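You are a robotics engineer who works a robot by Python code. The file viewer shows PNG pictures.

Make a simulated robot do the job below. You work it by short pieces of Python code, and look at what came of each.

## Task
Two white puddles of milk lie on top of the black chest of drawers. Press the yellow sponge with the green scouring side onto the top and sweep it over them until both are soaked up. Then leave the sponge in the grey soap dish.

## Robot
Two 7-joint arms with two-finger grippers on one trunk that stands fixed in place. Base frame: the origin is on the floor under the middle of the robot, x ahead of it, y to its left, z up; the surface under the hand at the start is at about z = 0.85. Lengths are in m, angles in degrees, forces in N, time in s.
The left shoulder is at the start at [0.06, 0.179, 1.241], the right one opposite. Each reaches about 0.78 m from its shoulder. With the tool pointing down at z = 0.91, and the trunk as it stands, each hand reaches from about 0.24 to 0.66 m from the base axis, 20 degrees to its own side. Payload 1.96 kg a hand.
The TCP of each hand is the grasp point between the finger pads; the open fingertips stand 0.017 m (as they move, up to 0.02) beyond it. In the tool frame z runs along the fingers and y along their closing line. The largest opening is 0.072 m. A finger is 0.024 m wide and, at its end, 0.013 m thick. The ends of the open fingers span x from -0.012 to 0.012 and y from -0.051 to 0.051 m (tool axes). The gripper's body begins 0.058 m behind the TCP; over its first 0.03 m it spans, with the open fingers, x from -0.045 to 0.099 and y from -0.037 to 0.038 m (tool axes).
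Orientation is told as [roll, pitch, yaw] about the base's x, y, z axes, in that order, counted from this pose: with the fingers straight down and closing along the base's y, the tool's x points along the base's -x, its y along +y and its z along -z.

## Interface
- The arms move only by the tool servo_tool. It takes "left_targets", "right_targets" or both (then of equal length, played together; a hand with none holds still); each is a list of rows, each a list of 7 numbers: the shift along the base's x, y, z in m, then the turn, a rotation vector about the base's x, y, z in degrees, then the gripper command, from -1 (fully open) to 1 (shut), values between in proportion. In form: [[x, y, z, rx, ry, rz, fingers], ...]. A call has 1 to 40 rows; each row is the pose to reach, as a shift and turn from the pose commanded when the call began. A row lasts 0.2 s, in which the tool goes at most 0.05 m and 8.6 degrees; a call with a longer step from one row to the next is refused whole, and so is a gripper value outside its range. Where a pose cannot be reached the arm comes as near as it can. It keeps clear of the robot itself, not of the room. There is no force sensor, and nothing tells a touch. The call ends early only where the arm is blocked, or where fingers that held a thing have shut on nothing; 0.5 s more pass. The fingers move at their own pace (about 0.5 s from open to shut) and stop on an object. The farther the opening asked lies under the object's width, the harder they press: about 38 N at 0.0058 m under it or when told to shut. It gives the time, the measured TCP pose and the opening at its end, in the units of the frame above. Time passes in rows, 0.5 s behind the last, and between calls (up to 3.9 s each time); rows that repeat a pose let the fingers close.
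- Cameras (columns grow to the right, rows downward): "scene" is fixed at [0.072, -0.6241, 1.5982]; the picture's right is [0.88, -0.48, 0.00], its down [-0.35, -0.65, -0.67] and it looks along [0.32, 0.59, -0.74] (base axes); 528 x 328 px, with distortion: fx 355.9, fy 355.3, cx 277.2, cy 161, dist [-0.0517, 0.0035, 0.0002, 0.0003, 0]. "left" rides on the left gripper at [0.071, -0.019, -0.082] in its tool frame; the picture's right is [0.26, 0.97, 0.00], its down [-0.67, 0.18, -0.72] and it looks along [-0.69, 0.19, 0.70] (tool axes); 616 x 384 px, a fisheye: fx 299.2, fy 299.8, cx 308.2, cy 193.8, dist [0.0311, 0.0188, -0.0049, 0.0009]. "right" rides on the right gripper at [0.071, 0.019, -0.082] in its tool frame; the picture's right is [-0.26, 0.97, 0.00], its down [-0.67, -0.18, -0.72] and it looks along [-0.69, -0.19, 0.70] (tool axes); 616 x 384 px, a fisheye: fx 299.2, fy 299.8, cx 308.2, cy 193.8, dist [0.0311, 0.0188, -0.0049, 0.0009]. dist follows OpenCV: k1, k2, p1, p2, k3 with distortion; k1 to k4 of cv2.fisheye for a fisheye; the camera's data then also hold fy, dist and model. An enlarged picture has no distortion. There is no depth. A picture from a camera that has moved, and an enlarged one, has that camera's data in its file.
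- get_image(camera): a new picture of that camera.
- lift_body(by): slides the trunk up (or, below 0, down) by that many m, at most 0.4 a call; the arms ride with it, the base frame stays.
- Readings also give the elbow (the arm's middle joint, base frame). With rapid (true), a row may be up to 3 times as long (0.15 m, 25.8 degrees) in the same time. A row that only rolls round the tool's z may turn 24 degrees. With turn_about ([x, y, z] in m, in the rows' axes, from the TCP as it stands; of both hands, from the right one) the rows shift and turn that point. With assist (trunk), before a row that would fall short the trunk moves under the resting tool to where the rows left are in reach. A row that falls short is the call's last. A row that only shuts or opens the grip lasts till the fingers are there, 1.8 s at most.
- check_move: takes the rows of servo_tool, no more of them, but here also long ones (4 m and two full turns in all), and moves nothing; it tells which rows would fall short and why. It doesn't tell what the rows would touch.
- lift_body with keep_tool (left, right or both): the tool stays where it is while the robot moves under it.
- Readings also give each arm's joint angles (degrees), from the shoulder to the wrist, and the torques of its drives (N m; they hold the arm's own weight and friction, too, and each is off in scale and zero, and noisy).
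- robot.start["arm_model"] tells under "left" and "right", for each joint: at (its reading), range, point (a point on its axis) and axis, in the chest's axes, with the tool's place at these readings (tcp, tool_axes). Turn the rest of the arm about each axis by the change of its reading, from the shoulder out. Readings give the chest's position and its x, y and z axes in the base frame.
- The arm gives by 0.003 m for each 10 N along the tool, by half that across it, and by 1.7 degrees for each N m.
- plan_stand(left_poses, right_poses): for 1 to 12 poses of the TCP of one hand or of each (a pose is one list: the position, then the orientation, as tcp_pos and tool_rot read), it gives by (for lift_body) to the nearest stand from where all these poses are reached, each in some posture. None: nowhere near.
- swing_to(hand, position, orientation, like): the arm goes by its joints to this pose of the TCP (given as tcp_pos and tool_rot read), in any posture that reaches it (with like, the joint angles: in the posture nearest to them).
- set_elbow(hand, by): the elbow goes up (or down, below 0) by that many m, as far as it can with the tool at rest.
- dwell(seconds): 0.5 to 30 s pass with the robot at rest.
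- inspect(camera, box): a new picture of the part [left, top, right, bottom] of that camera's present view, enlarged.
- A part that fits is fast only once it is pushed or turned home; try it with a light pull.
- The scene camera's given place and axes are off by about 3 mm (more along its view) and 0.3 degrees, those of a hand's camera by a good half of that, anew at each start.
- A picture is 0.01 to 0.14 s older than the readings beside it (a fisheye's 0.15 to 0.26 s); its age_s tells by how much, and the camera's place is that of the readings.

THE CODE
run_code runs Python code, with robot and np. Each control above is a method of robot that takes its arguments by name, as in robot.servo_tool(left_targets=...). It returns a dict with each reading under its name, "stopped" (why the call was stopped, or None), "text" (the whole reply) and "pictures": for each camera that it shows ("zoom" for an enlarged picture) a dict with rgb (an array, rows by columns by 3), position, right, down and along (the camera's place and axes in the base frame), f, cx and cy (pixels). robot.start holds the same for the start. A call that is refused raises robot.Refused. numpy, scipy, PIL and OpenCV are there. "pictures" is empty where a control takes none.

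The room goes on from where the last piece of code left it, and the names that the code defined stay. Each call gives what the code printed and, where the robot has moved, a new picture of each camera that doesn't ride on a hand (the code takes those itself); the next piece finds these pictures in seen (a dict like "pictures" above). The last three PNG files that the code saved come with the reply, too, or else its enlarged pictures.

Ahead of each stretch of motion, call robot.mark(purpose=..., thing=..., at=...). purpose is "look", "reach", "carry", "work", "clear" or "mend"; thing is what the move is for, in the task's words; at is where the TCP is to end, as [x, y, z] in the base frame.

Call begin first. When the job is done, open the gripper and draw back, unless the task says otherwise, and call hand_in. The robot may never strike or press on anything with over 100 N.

Request:
begin()

```text
The code runs in /workdir/runs/start0.
clock: 0.0
left_tcp_pos: [0.3763, 0.1398, 1.1639]
left_tool_rot: [0.0, 0.1, 0.0]
left_width: 0.0721
left_joint angles: [-3.0, 2.0, 3.9, 124.0, -0.2, 54.0, 7.1]
left_joint torques: [0.27, -10.76, 0.03, -5.09, -0.04, 0.04, 0.0]
left_elbow: [0.1028, 0.1728, 1.5084]
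right_tcp_pos: [0.473, -0.2847, 1.1109]
right_tool_rot: [0.0, 0.1, 0.0]
right_width: 0.0719
right_joint angles: [9.8, 27.7, -5.8, 100.2, 3.4, 52.2, -17.0]
right_joint torques: [-1.03, -10.99, -0.84, -6.18, 0.11, 0.07, -0.02]
right_elbow: [0.2116, -0.2095, 1.4629]
trunk travel left (down, up): [-0.786, 0.204]
chest position: [0.0019, -0.0013, 1.2413]
chest axes: [[1.0, 0.0, -0.0016], [0.0, 1.0, 0.0004], [0.0016, -0.0004, 1.0]]
at 0 s; pictures: scene
```

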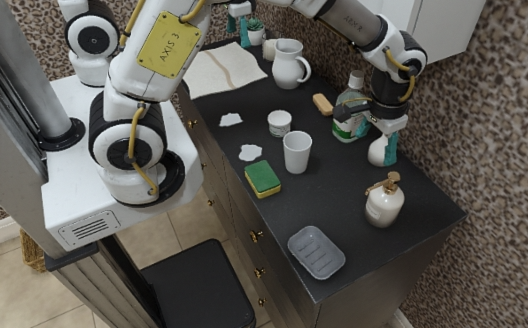

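```python
from PIL import Image
print(robot.start.keys())
print(robot.start['arm_model'])
def save(p,name):
    Image.fromarray(p['rgb']).save(name)
sc=robot.get_image(camera='scene')['pictures']['scene']
print({k:v for k,v in sc.items() if k!='rgb'})
Image.fromarray(sc['rgb']).resize((1584,984),Image.LANCZOS).save('sc.png')
L0=robot.get_image(camera='left')['pictures']['left']
R0=robot.get_image(camera='right')['pictures']['right']
print({k:v for k,v in R0.items() if k!='rgb'})
Image.fromarray(L0['rgb']).resize((1232,768),Image.LANCZOS).save('l.png')
Image.fromarray(R0['rgb']).resize((1232,768),Image.LANCZOS).save('r.png')
```

```text
dict_keys(['stopped', 'text', 'clock', 'left_tcp_pos', 'left_tool_rot', 'left_width', 'left_joint angles', 'left_joint torques', 'left_elbow', 'right_tcp_pos', 'right_tool_rot', 'right_width', 'right_joint angles', 'right_joint torques', 'right_elbow', 'trunk travel left (down, up)', 'chest position', 'chest axes', 'pictures', 'arm_model'])
{'left': {'at': [-3.05, 2.0, 3.92, 123.96, -0.17, 54.0, 7.07], 'range': [[-129.0, 129.0], [-18.0, 155.0], [-147.0, 147.0], [2.0, 147.0], [-164.0, 164.0], [-115.0, 55.0], [-172.0, 172.0]], 'point': [[0.0582, 0.179, -0.0996], [0.058, 0.179, 0.0004], [0.0607, 0.1789, 0.0814], [0.1013, 0.1744, 0.2691], [0.2019, 0.1621, 0.2384], [0.3731, 0.1408, 0.1136], [0.3733, 0.1408, 0.0436]], 'axis': [[-0.0016, 0.0004, 1.0], [0.0532, 0.9986, -0.0003], [-0.0333, 0.0015, -0.9994], [0.1212, 0.9926, -0.0026], [-0.8042, 0.0997, 0.5859], [0.123, 0.9924, -0.0001], [-0.0022, 0.0004, 1.0]], 'slides': [False, False, False, False, False, False, False], 'tcp': [0.3736, 0.1408, -0.0744], 'tool_axes': [[-1.0, 0.0, -0.0022], [0.0, 1.0, -0.0004], [0.0022, -0.0004, -1.0]]}, 'right': {'at': [9.8, 27.74, -5.78, 100.16, 3.36, 52.23, -16.98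], 'range': [[-129.0, 129.0], [-18.0, 155.0], [-147.0, 147.0], [2.0, 147.0], [-164.0, 164.0], [-115.0, 55.0], [-172.0, 172.0]], 'point': [[0.0582, -0.1781, -0.0994], [0.058, -0.1781, 0.0006], [0.095, -0.1845, 0.0723], [0.2108, -0.208, 0.2237], [0.3075, -0.2354, 0.1899], [0.4687, -0.2847, 0.0599], [0.4688, -0.2847, -0.0101]], 'axis': [[0.0016, -0.0004, -1.0], [0.1702, 0.9854, -0.0001], [0.4572, -0.0789, 0.8858], [0.2572, 0.9652, -0.0468], [0.7573, -0.2314, -0.6106], [0.292, 0.9564, -0.0003], [0.0022, -0.001, -1.0]], 'slides': [False, False, False, False, False, False, False], 'tcp': [0.4691, -0.2848, -0.1281], 'tool_axes': [[-1.0, -0.0001, -0.0022], [-0.0001, 1.0, -0.001], [0.0022, -0.001, -1.0]]}}
{'position': array([ 0.072 , -0.6241,  1.5982]), 'right': array([ 0.8782, -0.4783,  0.    ]), 'down': array([-0.3535, -0.649 , -0.6737]), 'along': array([ 0.3222,  0.5916, -0.739 ]), 'f': 355.9, 'cx': 277.2, 'cy': 161.0, 'fy': 355.3, 'dist': array([-0.0517,  0.0035,  0.0002,  0.0003,  0.    ]), 'model': 'radial', 'age_s': 0.07}
{'position': array([ 0.4016, -0.2662,  1.1916]), 'right': array([0.2617, 0.9651, 0.0015]), 'down': array([ 0.6755, -0.1843,  0.714 ]), 'along': array([ 0.6893, -0.1859, -0.7003]), 'f': 299.2, 'cx': 308.2, 'cy': 193.8, 'fy': 299.8, 'dist': array([ 0.0311,  0.0188, -0.0049,  0.0009]), 'model': 'fisheye', 'age_s': 0.21}
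at 0 s; pictures: sc.png, l.png, r.png
```

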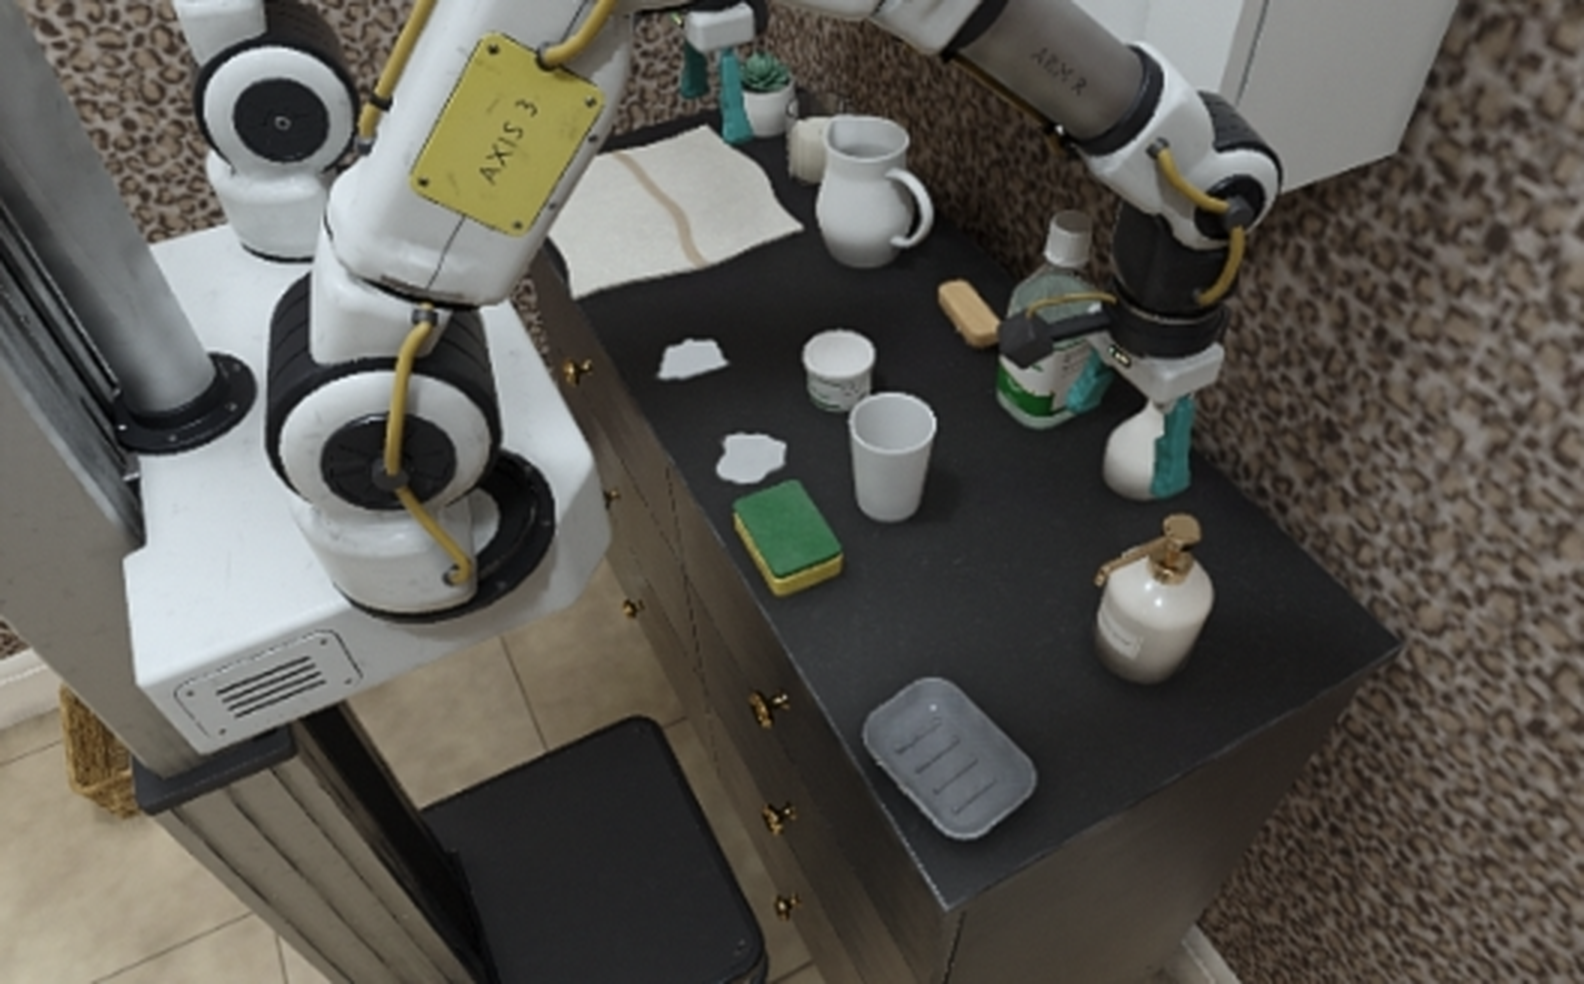

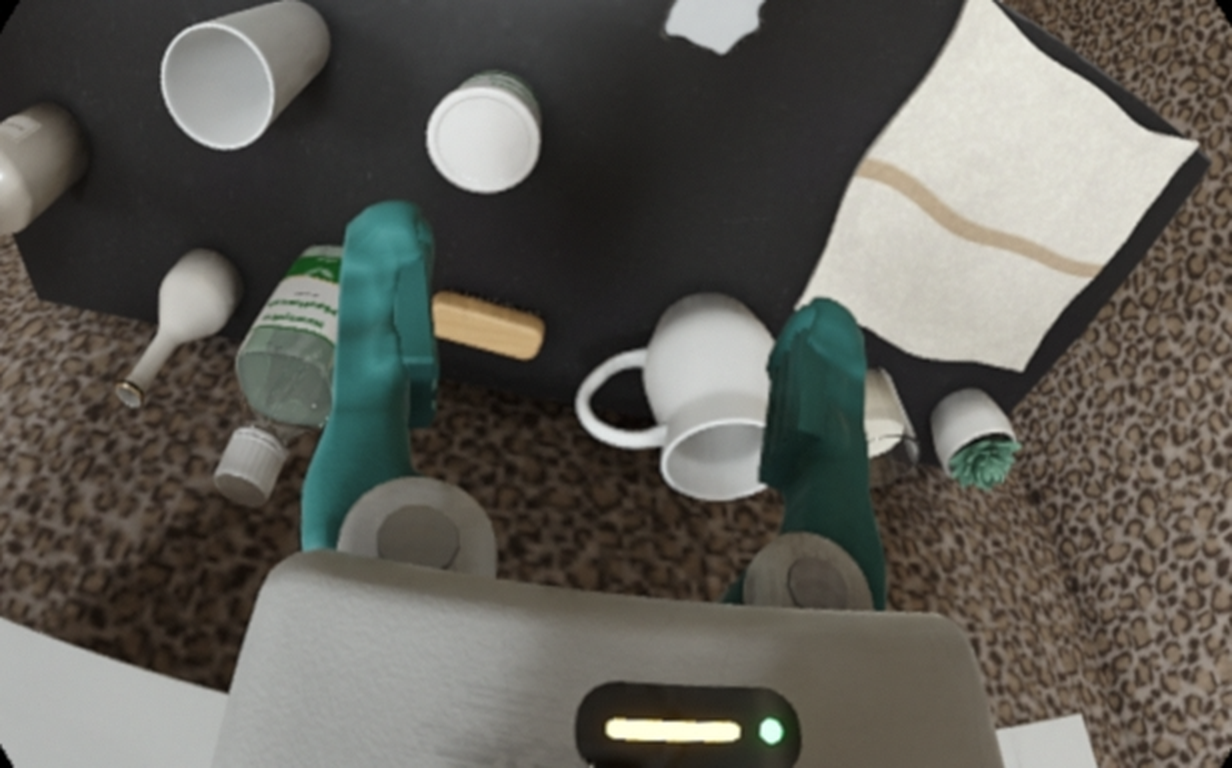

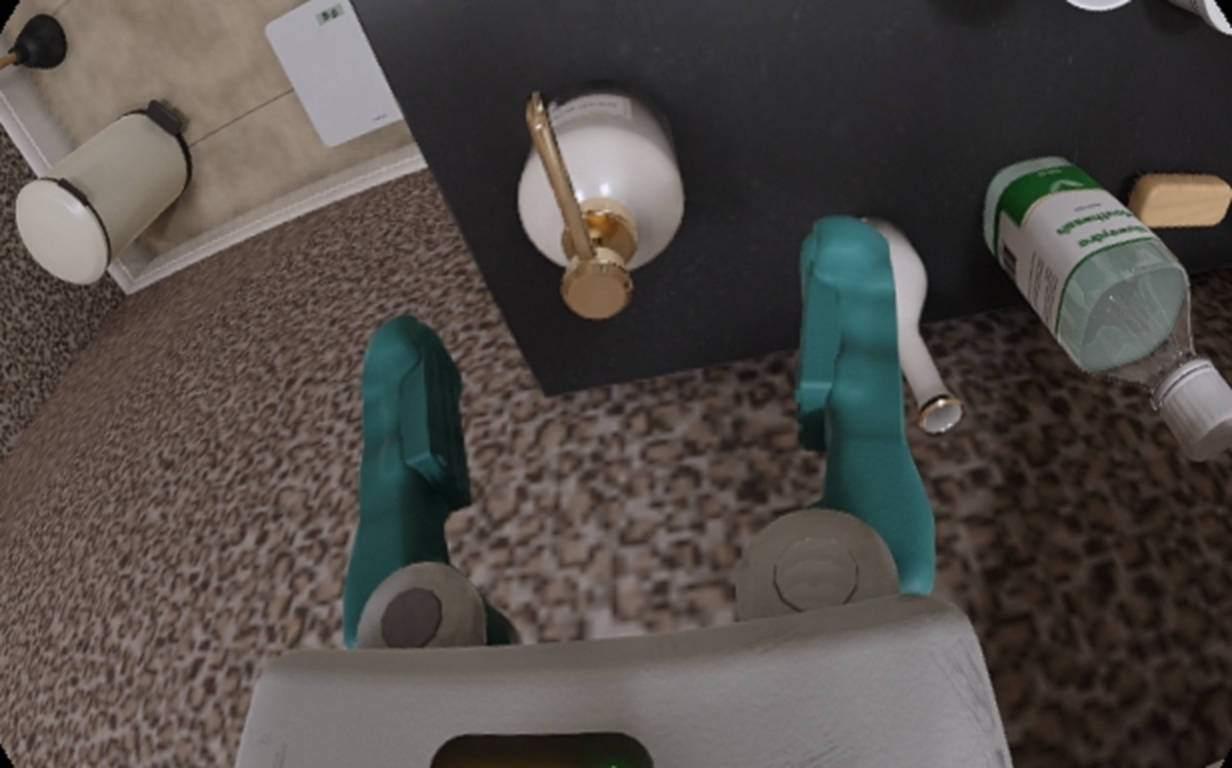

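```python
import cv2
def ray(p,u,v):
    K=np.array([[p['f'],0,p['cx']],[0,p.get('fy',p['f']),p['cy']],[0,0,1.]])
    pt=np.array([[[u,v]]],float)
    m=p.get('model')
    if m=='fisheye': x,y=cv2.fisheye.undistortPoints(pt,K,np.array(p['dist'],float))[0,0]
    elif m=='radial': x,y=cv2.undistortPoints(pt,K,np.array(p['dist'],float))[0,0]
    else: x,y=(u-p['cx'])/p['f'],(v-p['cy'])/p.get('fy',p['f'])
    d=np.array(p['along'])+x*np.array(p['right'])+y*np.array(p['down'])
    return np.array(p['position']),d/np.linalg.norm(d)
def onz(p,u,v,z):
    o,d=ray(p,u,v); return o+d*(z-o[2])/d[2]
def proj(p,P):
    P=np.atleast_2d(np.array(P,float))-p['position']
    c=np.stack([P@p['right'],P@p['down'],P@p['along']],1)
    K=np.array([[p['f'],0,p['cx']],[0,p.get('fy',p['f']),p['cy']],[0,0,1.]])
    m=p.get('model')
    if m=='fisheye': return cv2.fisheye.projectPoints(c[None],np.zeros(3),np.zeros(3),K,np.array(p['dist'],float))[0].reshape(-1,2)
    d=np.array(p['dist'],float) if m=='radial' else np.zeros(5)
    return cv2.projectPoints(c,np.zeros(3),np.zeros(3),K,d)[0].reshape(-1,2)
def tri(*obs):
    A=np.zeros((3,3));b=np.zeros(3);rs=[]
    for p,u,v in obs:
        o,d=ray(p,u,v);M=np.eye(3)-np.outer(d,d);A+=M;b+=M@o;rs.append((o,M))
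    X=np.linalg.solve(A,b)
    return X,[float(np.linalg.norm(M@(X-o))) for o,M in rs]
def zoom(cam,box,name):
    z=robot.inspect(camera=cam,box=box)['pictures']['zoom']
    save(z,name); print(name,z['rgb'].shape,{k:v for k,v in z.items() if k!='rgb'}); return z
Z1=zoom('scene',[230,150,296,206],'z1.png')
Z2=zoom('scene',[205,95,325,185],'z2.png')
Z3=zoom('scene',[272,215,362,310],'z3.png')
```

```text
z1.png (328, 528, 3) {'position': array([ 0.072 , -0.6241,  1.5982]), 'right': array([ 0.8782, -0.4783,  0.    ]), 'down': array([-0.3535, -0.649 , -0.6737]), 'along': array([ 0.3222,  0.5916, -0.739 ]), 'f': 2080.4, 'cx': 347.2, 'cy': 64.5, 'age_s': 0.07}
z2.png (328, 528, 3) {'position': array([ 0.072 , -0.6241,  1.5982]), 'right': array([ 0.8782, -0.4783,  0.    ]), 'down': array([-0.3535, -0.649 , -0.6737]), 'along': array([ 0.3222,  0.5916, -0.739 ]), 'f': 1290.8, 'cx': 308.5, 'cy': 240.8, 'age_s': 0.07}
z3.png (328, 528, 3) {'position': array([ 0.072 , -0.6241,  1.5982]), 'right': array([ 0.8782, -0.4783,  0.    ]), 'down': array([-0.3535, -0.649 , -0.6737]), 'along': array([ 0.3222,  0.5916, -0.739 ]), 'f': 1206.6, 'cx': 127.5, 'cy': -183.6, 'age_s': 0.07}
at 0 s; pictures: z1.png, z2.png, z3.png
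```

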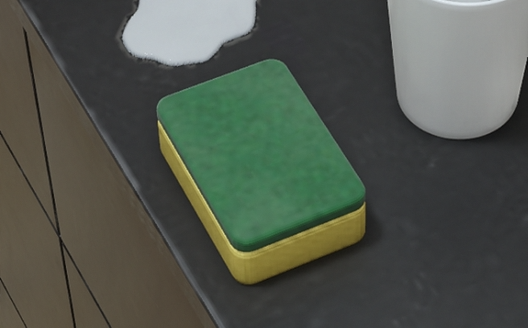

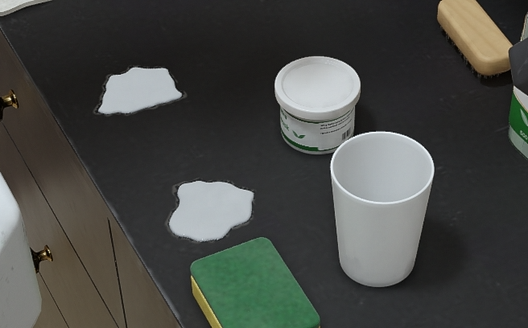

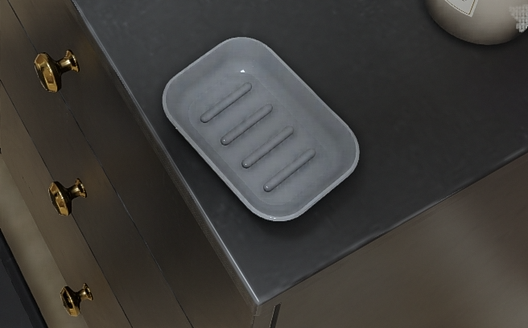

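```python
np.set_printoptions(precision=4,suppress=True)
print('puddle tip',tri((Z2,183,96),(L0,722/2,53/2)))
print('towel corner',tri((sc,802/3-.33,228/3-.33),(L0,797/2,305/2)))
print('towel corner2',tri((sc,706/3-.33,125/3-.33),(L0,1023/2,371/2)))
print('table corner',tri((sc,1402/3-.33,641/3-.33),(R0,547/2,396/2)), tri((sc,1402/3-.33,641/3-.33),(L0,40/2,298/2)),tri((R0,547/2,396/2),(L0,40/2,298/2)))
print('jar top',tri((Z2,317,83),(L0,483/2,139/2)))
print('cup top',tri((Z2,382,167),(L0,218/2,86/2)))
for z in (0.845,0.85,0.855):
    print(z,'front edge',onz(Z1,22,0,z),onz(Z1,220,328,z),onz(Z3,258,303,z),onz(Z3,528,150,z))
ZL=zoom('left',[310,0,410,60],'zl.png')
Image.fromarray(Z1['rgb']).resize((1584,984),Image.BICUBIC).save('z1.png')
Image.fromarray(Z2['rgb']).resize((1584,984),Image.BICUBIC).save('z2.png')
```

```text
puddle tip (array([0.3942, 0.2184, 0.8125]), [0.00513823877678655, 0.0051382387767866435])
towel corner (array([0.5526, 0.3397, 0.8669]), [0.0032872370554789445, 0.003287237055479184])
towel corner2 (array([0.549 , 0.6109, 0.8713]), [0.002602751789746534, 0.002602751789746783])
table corner (array([ 0.7332, -0.4149,  0.8509]), [0.0013191210062863637, 0.0013191210062862984]) (array([ 0.7286, -0.4161,  0.8531]), [0.0033227408052640354, 0.003322740805264048]) (array([ 0.7247, -0.4124,  0.855 ]), [0.001994404713857644, 0.0019944047138576587])
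jar top (array([0.4599, 0.0779, 0.9071]), [0.0024572265552985167, 0.002457226555298486])
cup top (array([ 0.4314, -0.0699,  0.952 ]), [0.002302469539827607, 0.002302469539827445])
0.845 front edge [0.2775 0.0959 0.845 ] [ 0.2764 -0.1319  0.845 ] [ 0.2767 -0.4168  0.845 ] [ 0.492  -0.4178  0.845 ]
0.85 front edge [0.2761 0.0911 0.85  ] [ 0.2751 -0.1352  0.85  ] [ 0.2753 -0.4182  0.85  ] [ 0.4892 -0.4192  0.85  ]
0.855 front edge [0.2747 0.0864 0.855 ] [ 0.2737 -0.1385  0.855 ] [ 0.2739 -0.4196  0.855 ] [ 0.4864 -0.4206  0.855 ]
zl.png (616, 616, 3) {'position': array([0.3062, 0.1198, 1.246 ]), 'right': array([-0.2618,  0.9652,  0.0001]), 'down': array([0.6746, 0.1829, 0.7152]), 'along': array([ 0.6902,  0.1873, -0.699 ]), 'f': 1544.0, 'cx': -9.9, 'cy': 1268.7, 'age_s': 0.185}
at 0 s; pictures: zl.png, z1.png, z2.png
```

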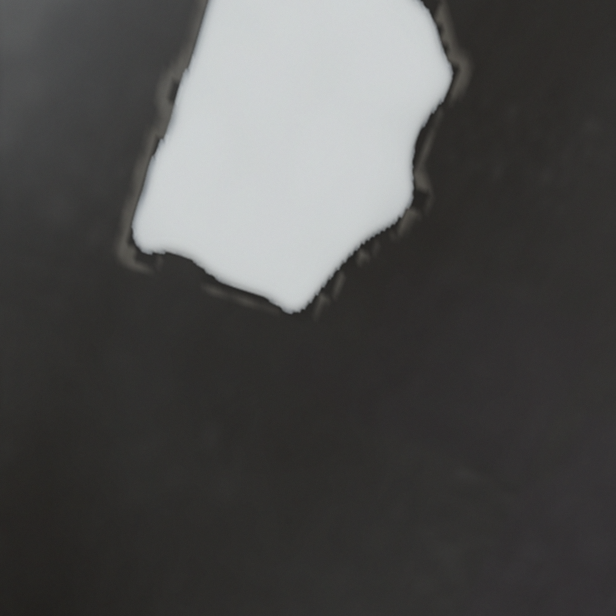

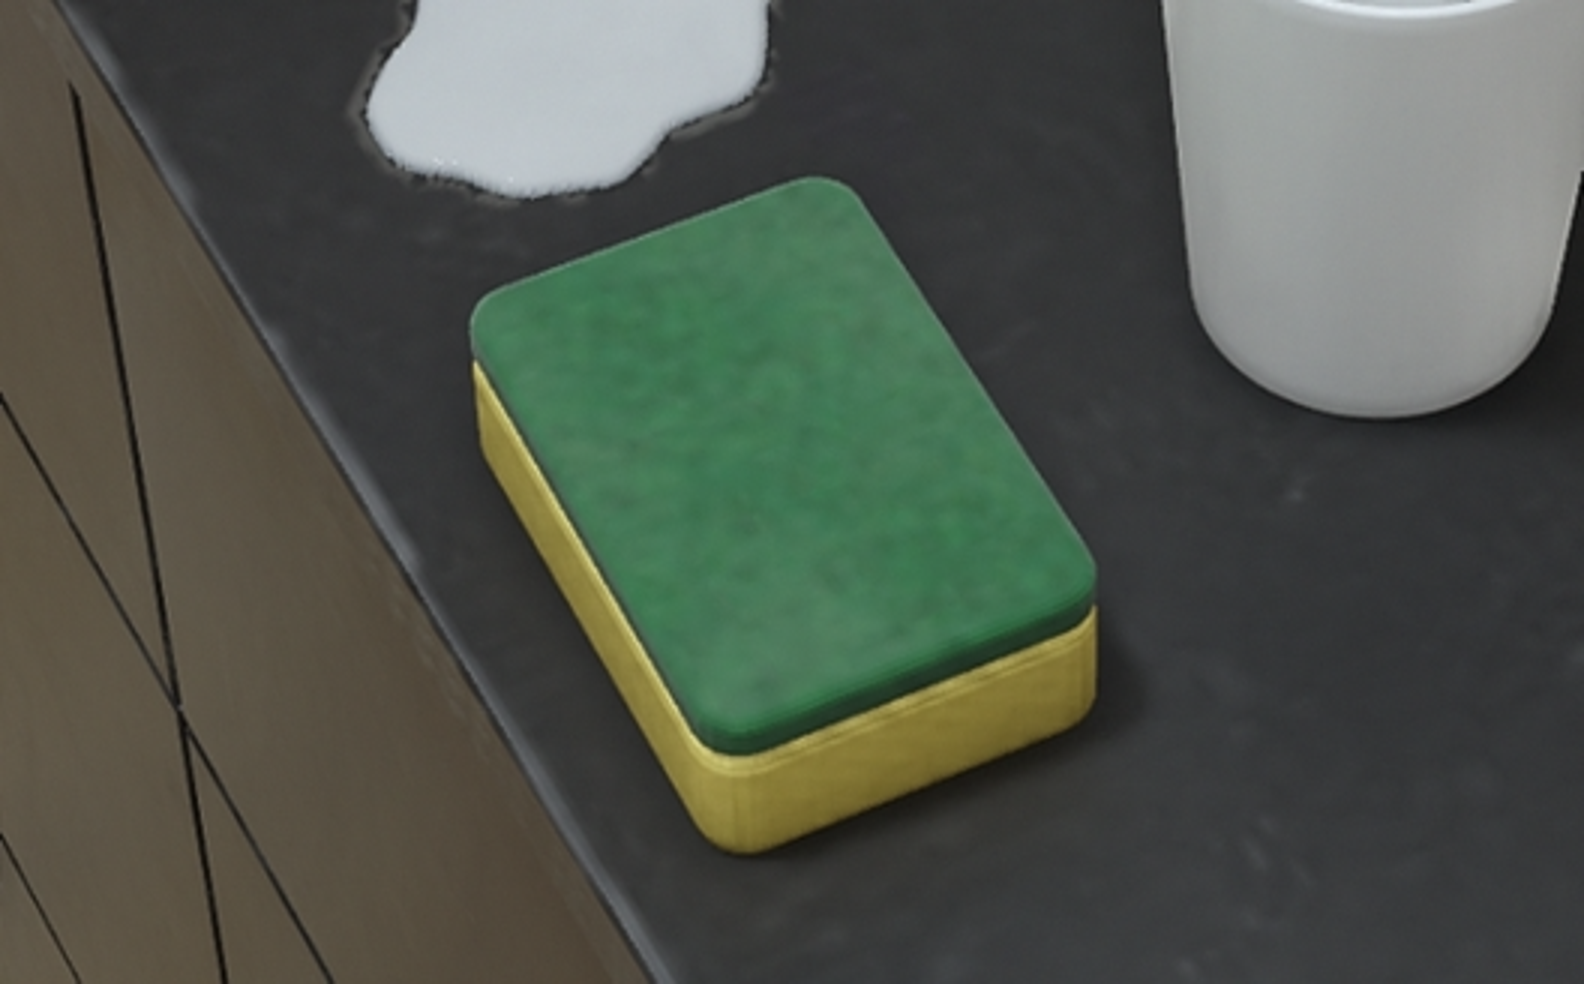

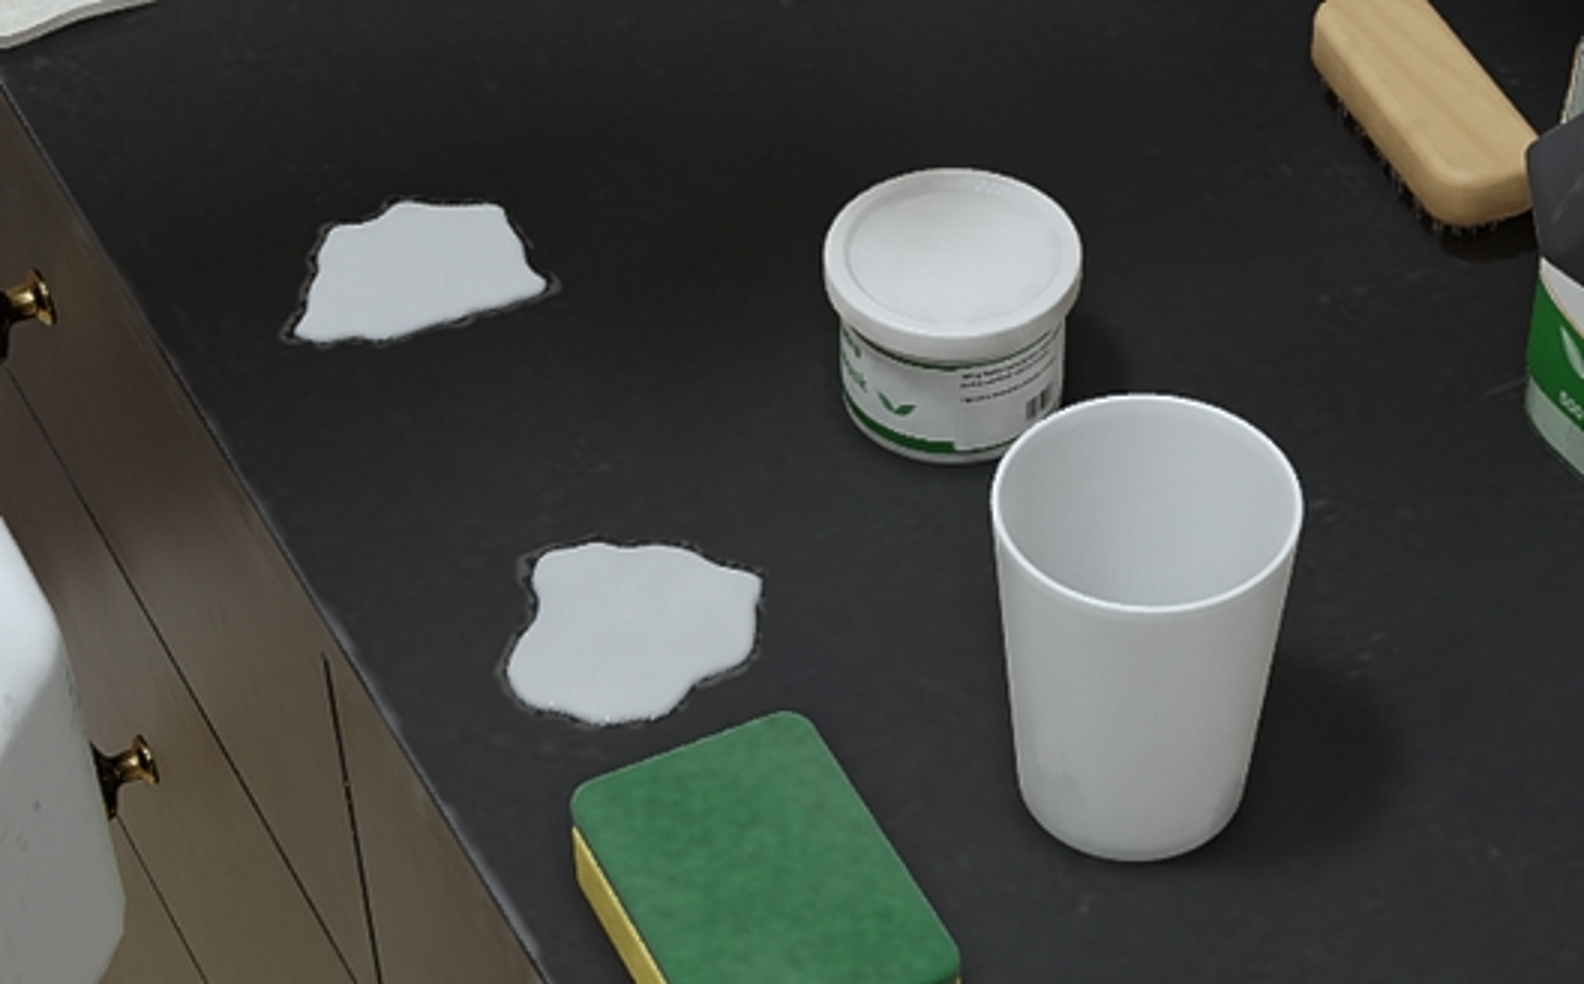

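```python
def q(u,v): return ((u+.5)/3-.5,(v+.5)/3-.5)
print(tri((Z2,*q(548,287)),(ZL,140,250)), tri((Z2,*q(500,206)),(ZL,293,311)), tri((Z2,*q(402,202)),(ZL,411,205)),tri((Z2,*q(331,227)),(ZL,451,73)))
zt=0.852
for zz in (0.878,0.882,0.886):
    print(zz,[onz(Z1,*q(*c),zz) for c in [(455,305),(838,160),(1110,587),(722,752)]])
print('bottom',[onz(Z1,*q(*c),zt) for c in [(483,455),(700,830),(770,850),(1075,725)]])
# plan view
def plan(p,z,x0=0.24,x1=0.56,y0=-0.45,y1=0.33,s=2000):
    ys=np.arange(y1,y0,-1/s); xs=np.arange(x1,x0,-1/s)
    Y,X=np.meshgrid(ys,xs)
    uv=proj(p,np.stack([X.ravel(),Y.ravel(),np.full(X.size,z)],1)).reshape(*X.shape,2).astype(np.float32)
    im=cv2.remap(p['rgb'],uv[...,0],uv[...,1],cv2.INTER_CUBIC).copy()
    st=0.05 if s<3000 else 0.02
    for x in np.arange(np.ceil(x0/st)*st,x1,st):
        r=int(round((x1-x)*s)); cv2.line(im,(0,r),(im.shape[1],r),(255,0,0),1); cv2.putText(im,'%.2f'%x,(0,r-2),0,.45,(255,255,0))
    for y in np.arange(np.ceil(y0/st)*st,y1,st):
        c=int(round((y1-y)*s)); cv2.line(im,(c,0),(c,im.shape[0]),(255,0,0),1); cv2.putText(im,'%.2f'%y,(c+2,12),0,.45,(255,255,0))
    return im
Image.fromarray(plan(sc,zt)).save('p1.png')
Image.fromarray(plan(Z2,zt,0.26,0.5,-0.1,0.26,4000)).save('p2.png')
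Image.fromarray(plan(Z3,zt+0.018,0.25,0.43,-0.43,-0.2,4000)).save('p3.png')
```

```text
(array([0.3805, 0.1731, 0.8553]), [0.0009625403037434189, 0.0009625403037434234]) (array([0.3818, 0.2088, 0.8588]), [0.0009021691409132887, 0.0009021691409130958]) (array([0.3573, 0.2251, 0.8582]), [0.0010232814535832996, 0.0010232814535832717]) (array([0.3344, 0.2224, 0.8601]), [0.0005791681630194292, 0.0005791681630194288])
0.878 [array([ 0.2957, -0.0245,  0.878 ]), array([ 0.3613, -0.0258,  0.878 ]), array([ 0.3572, -0.1212,  0.878 ]), array([ 0.2932, -0.1211,  0.878 ])]
0.882 [array([ 0.2945, -0.0279,  0.882 ]), array([ 0.3597, -0.0291,  0.882 ]), array([ 0.3556, -0.124 ,  0.882 ]), array([ 0.292 , -0.1239,  0.882 ])]
0.886 [array([ 0.2932, -0.0312,  0.886 ]), array([ 0.3581, -0.0324,  0.886 ]), array([ 0.3541, -0.1268,  0.886 ]), array([ 0.2908, -0.1267,  0.886 ])]
bottom [array([ 0.2945, -0.0333,  0.852 ]), array([ 0.2919, -0.1143,  0.852 ]), array([ 0.2994, -0.1225,  0.852 ]), array([ 0.3501, -0.1237,  0.852 ])]
at 0 s; pictures: p1.png, p2.png, p3.png
```

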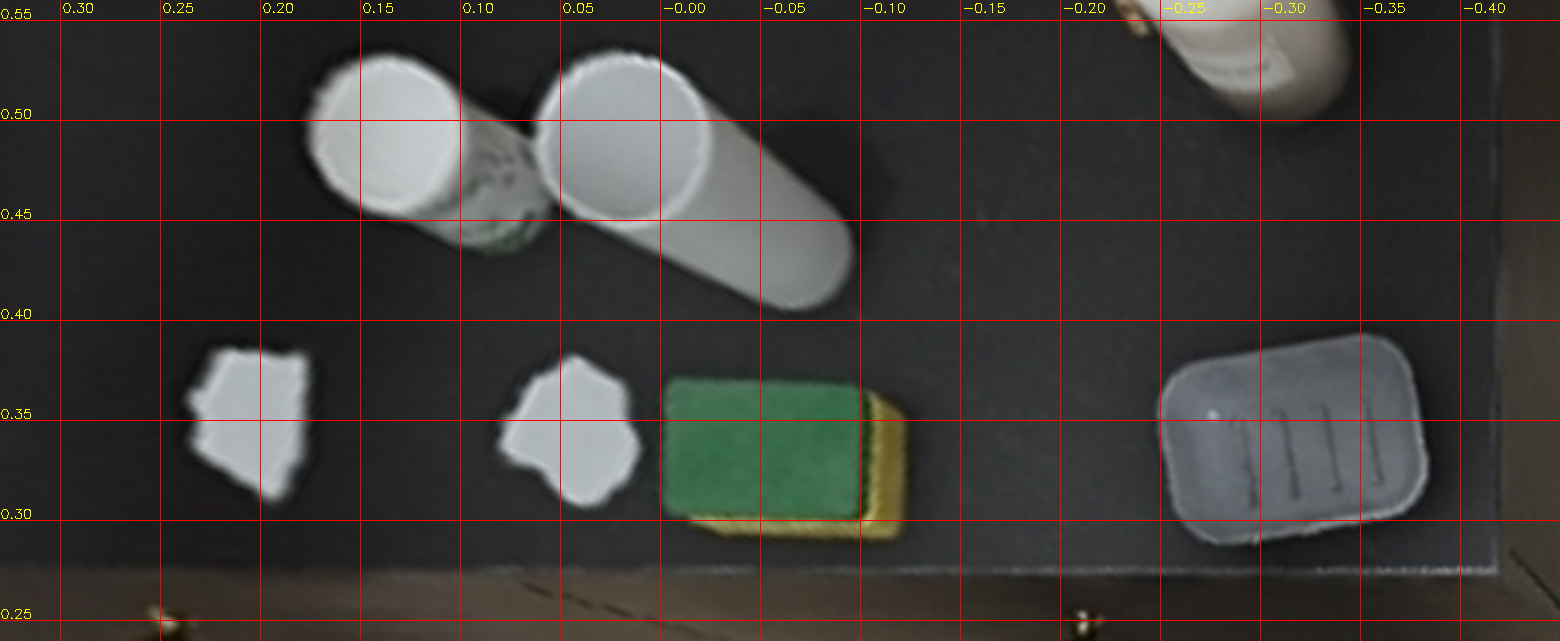

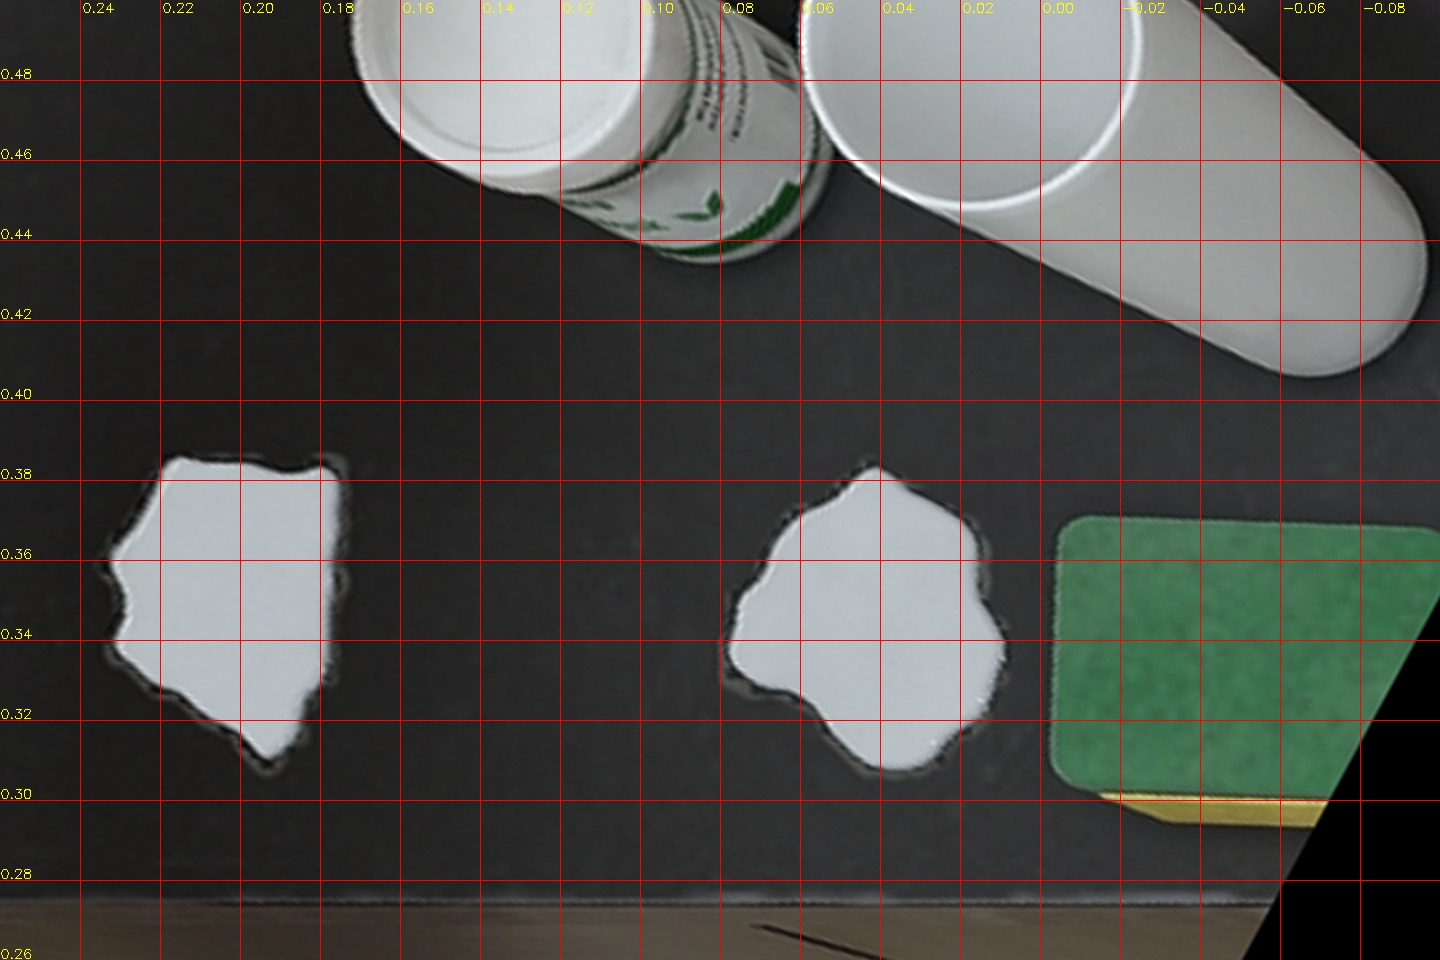

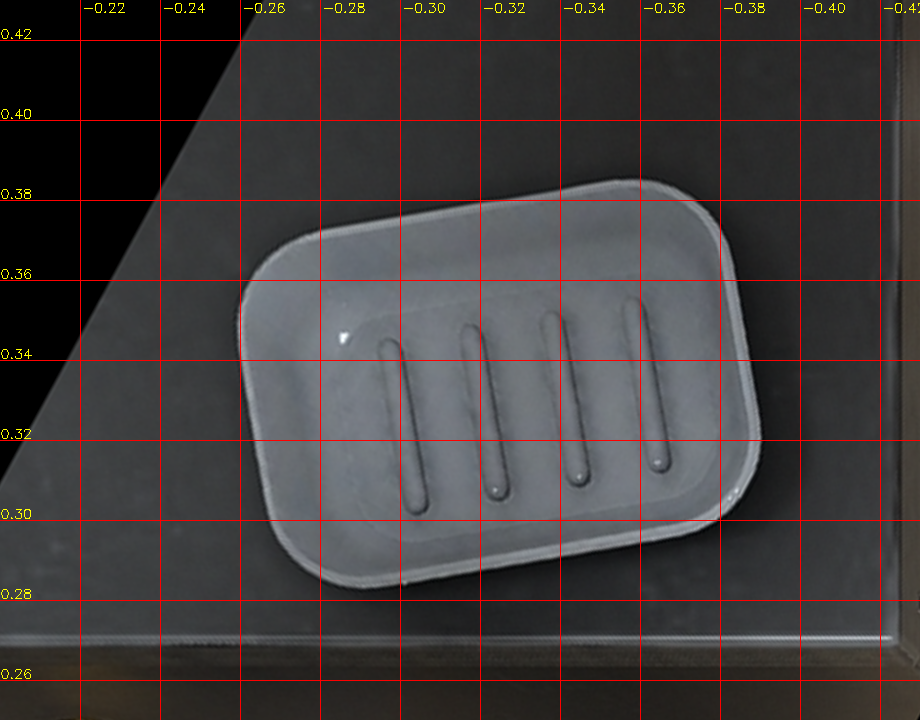

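```python
S=robot.start
for hand in ('right','left'):
    p0=np.array(S[hand+'_tcp_pos'])
    for yaw in (88,-92):
      for wy in (yaw,0):
        W=[([.325,-.076,.98],yaw),([.325,-.076,.878],yaw),([.345,.04,.878],wy),([.347,.15,.878],wy),([.347,.25,.878],wy),([.347,.02,.878],wy),([.32,-.1,.92],yaw),([.334,-.325,.92],yaw+11),([.334,-.325,.885],yaw+11),([.334,-.325,.97],yaw+11)]
        rows=[list(np.array(p)-p0)+[0,0,y,-1] for p,y in W]
        try:
            r=robot.check_move(**{hand+'_targets':rows}); print(hand,yaw,wy,r['text'],'\n')
        except robot.Refused as e: print(hand,yaw,wy,'refused',e)
```

```text
right 88 88 right hand would fall short: row 4, 5, 6 (row 4: the arm would meet the other arm; short by 0.011 m and 0.0 degrees; another posture of the arm reaches the last pose; with assist the robot looks for a place from which the rows are in reach) 

right 88 0 every row is in reach 

right -92 -92 every row is in reach 

right -92 0 right hand would fall short: row 4, 5, 6 (row 4: the arm would meet the other arm; short by 0.023 m and 0.0 degrees; another posture of the arm reaches the last pose; with assist the robot looks for a place from which the rows are in reach) 

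left 88 88 left hand would fall short: row 8, 9, 10 (row 8: joint 6 at its end (1 is at the shoulder); short by 0.027 m and 1.0 degrees; another posture of the arm reaches the last pose; with assist the robot looks for a place from which the rows are in reach) 

left 88 0 left hand would fall short: row 8, 9, 10 (row 8: joint 6 at its end (1 is at the shoulder); short by 0.025 m and 1.0 degrees; another posture of the arm reaches the last pose; with assist the robot looks for a place from which the rows are in reach) 

left -92 -92 left hand would fall short: row 8, 9, 10 (row 8: joint 6 at its end (1 is at the shoulder); short by 0.028 m and 1.0 degrees; another posture of the arm reaches the last pose; with assist the robot looks for a place from which the rows are in reach) 

left -92 0 left hand would fall short: row 8, 9, 10 (row 8: joint 6 at its end (1 is at the shoulder); short by 0.028 m and 1.0 degrees; another posture of the arm reaches the last pose; with assist the robot looks for a place from which the rows are in reach)
at 0 s; pictures: scene
```

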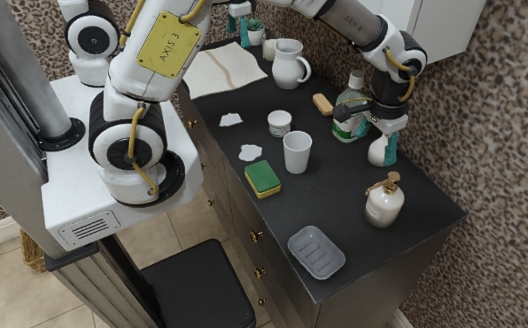

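```python
FA=zoom('right',[370,90,490,270],'fa.png')
FB=zoom('left',[350,130,470,310],'fb.png')
FC=zoom('scene',[335,95,420,175],'fc.png')
```

```text
fa.png (616, 616, 3) {'position': array([ 0.4016, -0.2662,  1.1916]), 'right': array([0.2617, 0.9651, 0.0015]), 'down': array([ 0.6755, -0.1843,  0.714 ]), 'along': array([ 0.6893, -0.1859, -0.7003]), 'f': 882.7, 'cx': -99.0, 'cy': 357.9, 'age_s': 0.21}
fb.png (616, 616, 3) {'position': array([0.3062, 0.1198, 1.246 ]), 'right': array([-0.2618,  0.9652,  0.0001]), 'down': array([0.6746, 0.1829, 0.7152]), 'along': array([ 0.6902,  0.1873, -0.699 ]), 'f': 900.6, 'cx': -36.4, 'cy': 213.0, 'age_s': 0.185}
fc.png (328, 528, 3) {'position': array([ 0.072 , -0.6241,  1.5982]), 'right': array([ 0.8782, -0.4783,  0.    ]), 'down': array([-0.3535, -0.649 , -0.6737]), 'along': array([ 0.3222,  0.5916, -0.739 ]), 'f': 1444.1, 'cx': -146.1, 'cy': 270.8, 'age_s': 0.07}
at 0 s; pictures: fa.png, fb.png, fc.png
```

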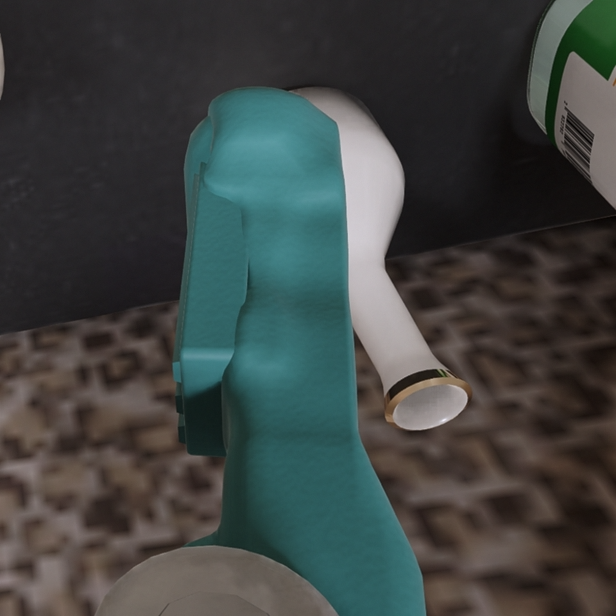

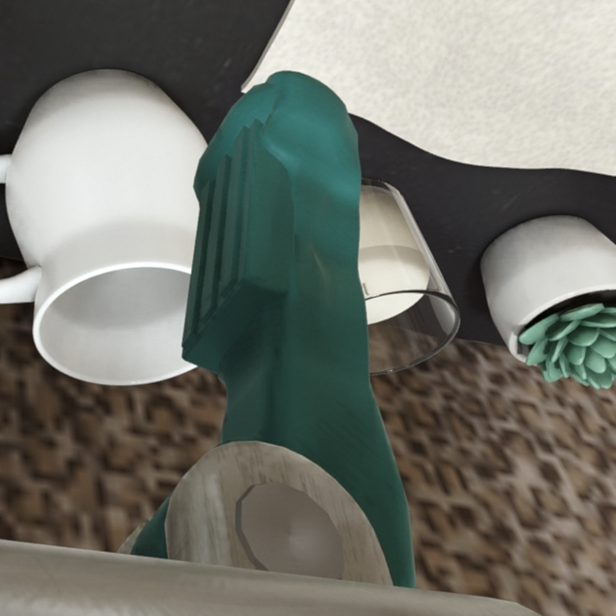

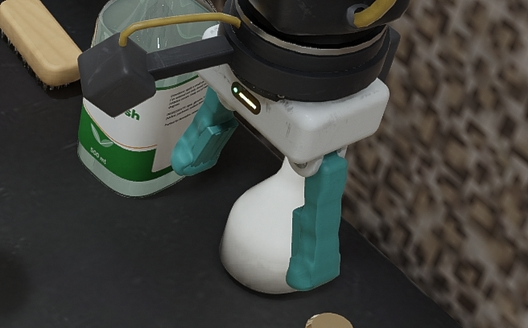

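```python
from scipy.spatial.transform import Rotation as Ro
B0=np.diag([-1.,1,-1])
def toolR(rot): return Ro.from_euler('xyz',rot,degrees=True).as_matrix()@B0
def intool(p,pos,rot):
    R=toolR(rot); d=dict(p)
    d['position']=R.T@(p['position']-np.array(pos))
    for k in ('right','down','along'): d[k]=R.T@p[k]
    return d
A=intool(FA,S['right_tcp_pos'],S['right_tool_rot']); Bb=intool(FB,S['left_tcp_pos'],S['left_tool_rot'])
print('pad top near',tri((A,174,362),(Bb,243,281)))
print('pad top far',tri((A,179,441),(Bb,182,349)))
print('pad low near',tri((A,201,163),(Bb,256,120)))
print('tip',tri((A,245,88),(Bb,287,71)))
print('pivot',tri((intool(R0,S['right_tcp_pos'],S['right_tool_rot']),816/2,574/2),(intool(L0,S['left_tcp_pos'],S['left_tool_rot']),818/2,584/2)))
pl=np.array(S['left_tcp_pos']);pr=np.array(S['right_tcp_pos'])
for sh in ([0,.2,0],[0,.24,0],[-.02,.22,0]):
  for yw in (0,20,-30,-60):
    print(sh,yw,robot.check_move(left_targets=[sh+[0,0,yw,-1]],right_targets=[list(np.array([.325,-.076,.97])-pr)+[0,0,88,-1]])['text'])
```

```text
pad top near (array([ 0.0066,  0.0279, -0.0211]), [0.0008447812908454803, 0.0008447812908454762])
pad top far (array([-0.0082,  0.0281, -0.0195]), [0.000723529389684488, 0.0007235293896844884])
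pad low near (array([0.0055, 0.0377, 0.0101]), [0.0005828061299443357, 0.0005828061299443455])
tip (array([0.005 , 0.0467, 0.0246]), [0.0005910306033966503, 0.000591030603396648])
pivot (array([ 0.0082,  0.0245, -0.0501]), [0.0012856913800366604, 0.0012856913800366704])
[0, 0.2, 0] 0 every row is in reach
[0, 0.2, 0] 20 every row is in reach
[0, 0.2, 0] -30 every row is in reach
[0, 0.2, 0] -60 every row is in reach
[0, 0.24, 0] 0 left hand would fall short: row 1 (row 1: joint 6 at its end (1 is at the shoulder); short by 0.022 m and 1.0 degrees; another posture of the arm reaches the last pose; with assist the robot looks for a place from which the rows are in reach)
[0, 0.24, 0] 20 left hand would fall short: row 1 (row 1: joint 6 at its end (1 is at the shoulder); short by 0.022 m and 2.0 degrees; another posture of the arm reaches the last pose; with assist the robot looks for a place from which the rows are in reach)
[0, 0.24, 0] -30 left hand would fall short: row 1 (row 1: joint 6 at its end (1 is at the shoulder); short by 0.022 m and 3.0 degrees; another posture of the arm reaches the last pose; with assist the robot looks for a place from which the rows are in reach)
[0, 0.24, 0] -60 left hand would fall short: row 1 (row 1: joint 6 at its end (1 is at the shoulder); short by 0.022 m and 5.0 degrees; another posture of the arm reaches the last pose; with assist the robot looks for a place from which the rows are in reach)
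[-0.02, 0.22, 0] 0 every row is in reach
[-0.02, 0.22, 0] 20 every row is in reach
[-0.02, 0.22, 0] -30 every row is in reach
[-0.02, 0.22, 0] -60 every row is in reach
at 0 s; pictures: scene
```

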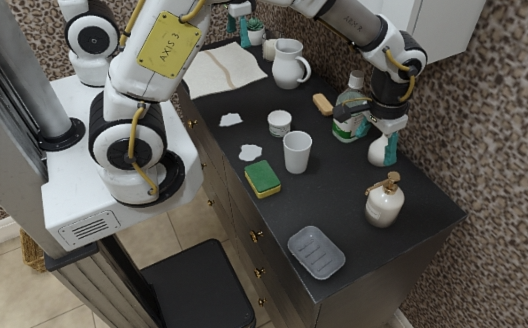

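```python
cmd={'p':np.array(S['right_tcp_pos'],float),'R':Ro.from_euler('xyz',[0,0,0],degrees=True)}
def rows_from(poses):
    out=[]
    for p,rot,g in poses:
        if np.isscalar(rot): rot=[0,0,rot]
        R=Ro.from_euler('xyz',rot,degrees=True)
        out.append([float(v) for v in list(np.array(p)-cmd['p'])+list((R*cmd['R'].inv()).as_rotvec(degrees=True))+[g]])
    return out
def go(poses,**kw):
    r=robot.servo_tool(right_targets=rows_from(poses),**kw)
    p,rot,g=poses[-1]
    if np.isscalar(rot): rot=[0,0,rot]
    cmd['p']=np.array(p,float);cmd['R']=Ro.from_euler('xyz',rot,degrees=True)
    print(r['text']); print('stopped',r['stopped']); return r
def ease(n):
    t=np.arange(1,n+1)/n; return 0.5*t+0.5*(3*t*t-2*t**3)
def bez(P,t):
    P=[np.array(p,float) for p in P]
    while len(P)>1: P=[a*(1-t)+b*t for a,b in zip(P,P[1:])]
    return P[0]
tgt=[.325,-.077,.945]
ts=ease(14)
poses=[(bez([cmd['p'],[.325,-.085,1.06],tgt],t),88*t,-1) for t in ts]
lrows=[[float(-.02*t),float(.2*t),0,0,0,0,-1] for t in ts]
c=robot.check_move(right_targets=rows_from(poses),left_targets=lrows)['text'];print(c)
if c.startswith('every'):
    robot.mark(purpose='reach',thing='yellow sponge',at=tgt)
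    r1=go(poses,left_targets=lrows)
    R1=robot.get_image(camera='right')['pictures']['right']
    Image.fromarray(R1['rgb']).resize((1232,768),Image.LANCZOS).save('r.png')
```

```text
every row is in reach
clock: 4.2
left_tcp_pos: [0.3563, 0.3397, 1.166]
left_tool_rot: [0.0, 0.1, 0.0]
left_width: 0.0721
left_joint angles: [15.9, 5.7, -13.3, 119.6, 1.5, 54.9, -30.0]
left_joint torques: [0.23, -11.02, 0.0, -5.12, -0.04, 0.02, 0.02]
left_elbow: [0.1163, 0.2007, 1.5055]
right_tcp_pos: [0.324, -0.0779, 0.9457]
right_tool_rot: [-0.1, 0.0, 88.0]
right_width: 0.0719
right_joint angles: [-13.3, 37.3, 7.5, 132.5, -23.9, 11.2, -45.2]
right_joint torques: [-0.53, -8.79, 0.19, -2.2, 0.0, 0.01, -0.08]
right_elbow: [0.2454, -0.1294, 1.4353]
left joints allow a turn about the tool's z of: [140.0, -200.0]
right joints allow a turn about the tool's z of: [300.0, -170.0]
trunk travel left (down, up): [-0.786, 0.204]
chest position: [0.0017, 0.0005, 1.2412]
chest axes: [[1.0, 0.0, -0.0013], [0.0, 1.0, -0.0006], [0.0013, 0.0006, 1.0]]
stopped None
at 4 s; pictures: scene, r.png
```

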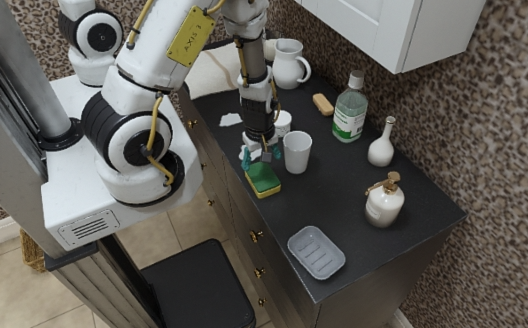

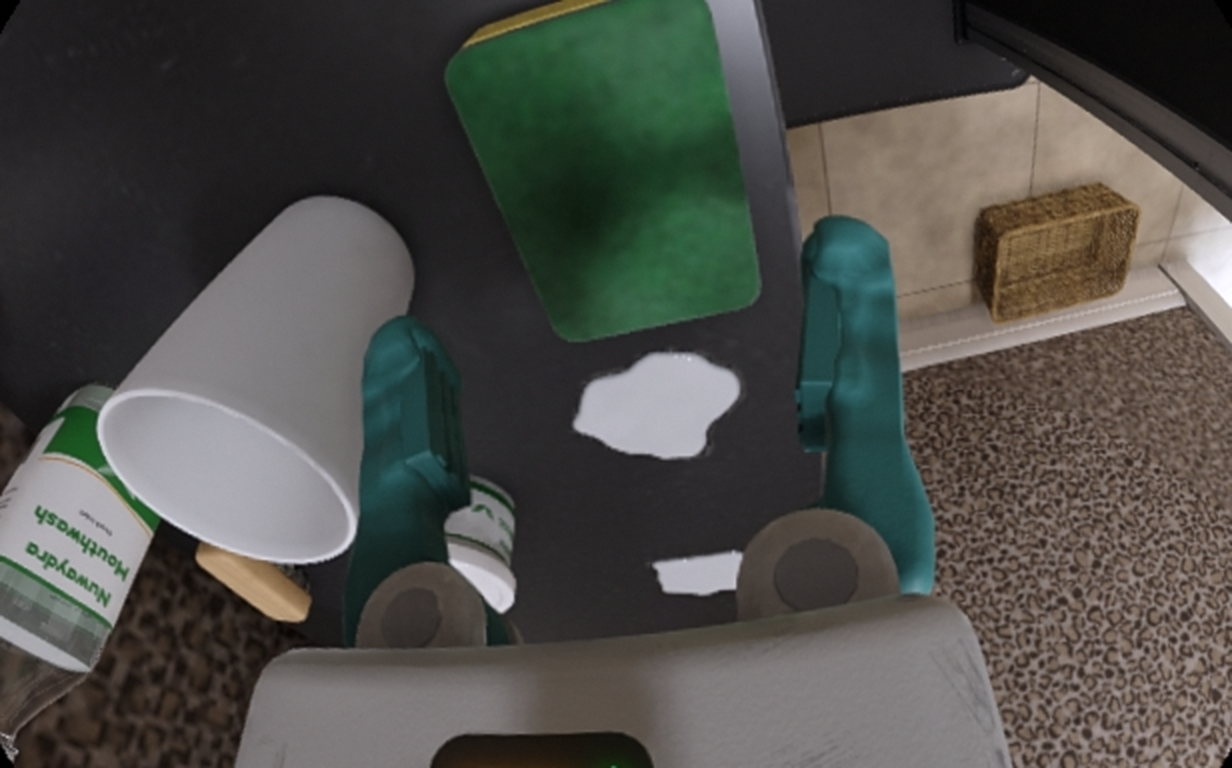

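```python
R1=robot.get_image(camera='right')['pictures']['right']
print({k:v for k,v in R1.items() if k!='rgb'})
ZR=zoom('right',[205,0,415,240],'zr.png')
a=plan(ZR,0.882,0.27,0.38,-0.14,-0.01,6000); b=plan(Z1,0.882,0.27,0.38,-0.14,-0.01,6000)
Image.fromarray(np.hstack([a,b])).save('p1.png')
a=plan(ZR,0.852,0.26,0.40,-0.02,0.1,6000); b=plan(Z2,0.852,0.26,0.40,-0.02,0.1,6000)
Image.fromarray(np.hstack([a,b])).save('p2.png')
```

```text
{'position': array([ 0.3024, -0.1479,  1.027 ]), 'right': array([-0.9554,  0.2952, -0.0002]), 'down': array([0.2059, 0.6665, 0.7164]), 'along': array([ 0.2117,  0.6845, -0.6976]), 'f': 299.2, 'cx': 308.2, 'cy': 193.8, 'fy': 299.8, 'dist': array([ 0.0311,  0.0188, -0.0049,  0.0009]), 'model': 'fisheye', 'age_s': 0.229}
zr.png (616, 616, 3) {'position': array([ 0.3024, -0.1479,  1.027 ]), 'right': array([-0.9554,  0.2952, -0.0002]), 'down': array([0.2059, 0.6665, 0.7164]), 'along': array([ 0.2117,  0.6845, -0.6976]), 'f': 659.4, 'cx': 302.7, 'cy': 509.5, 'age_s': 0.229}
at 4 s; pictures: zr.png, p1.png, p2.png
```

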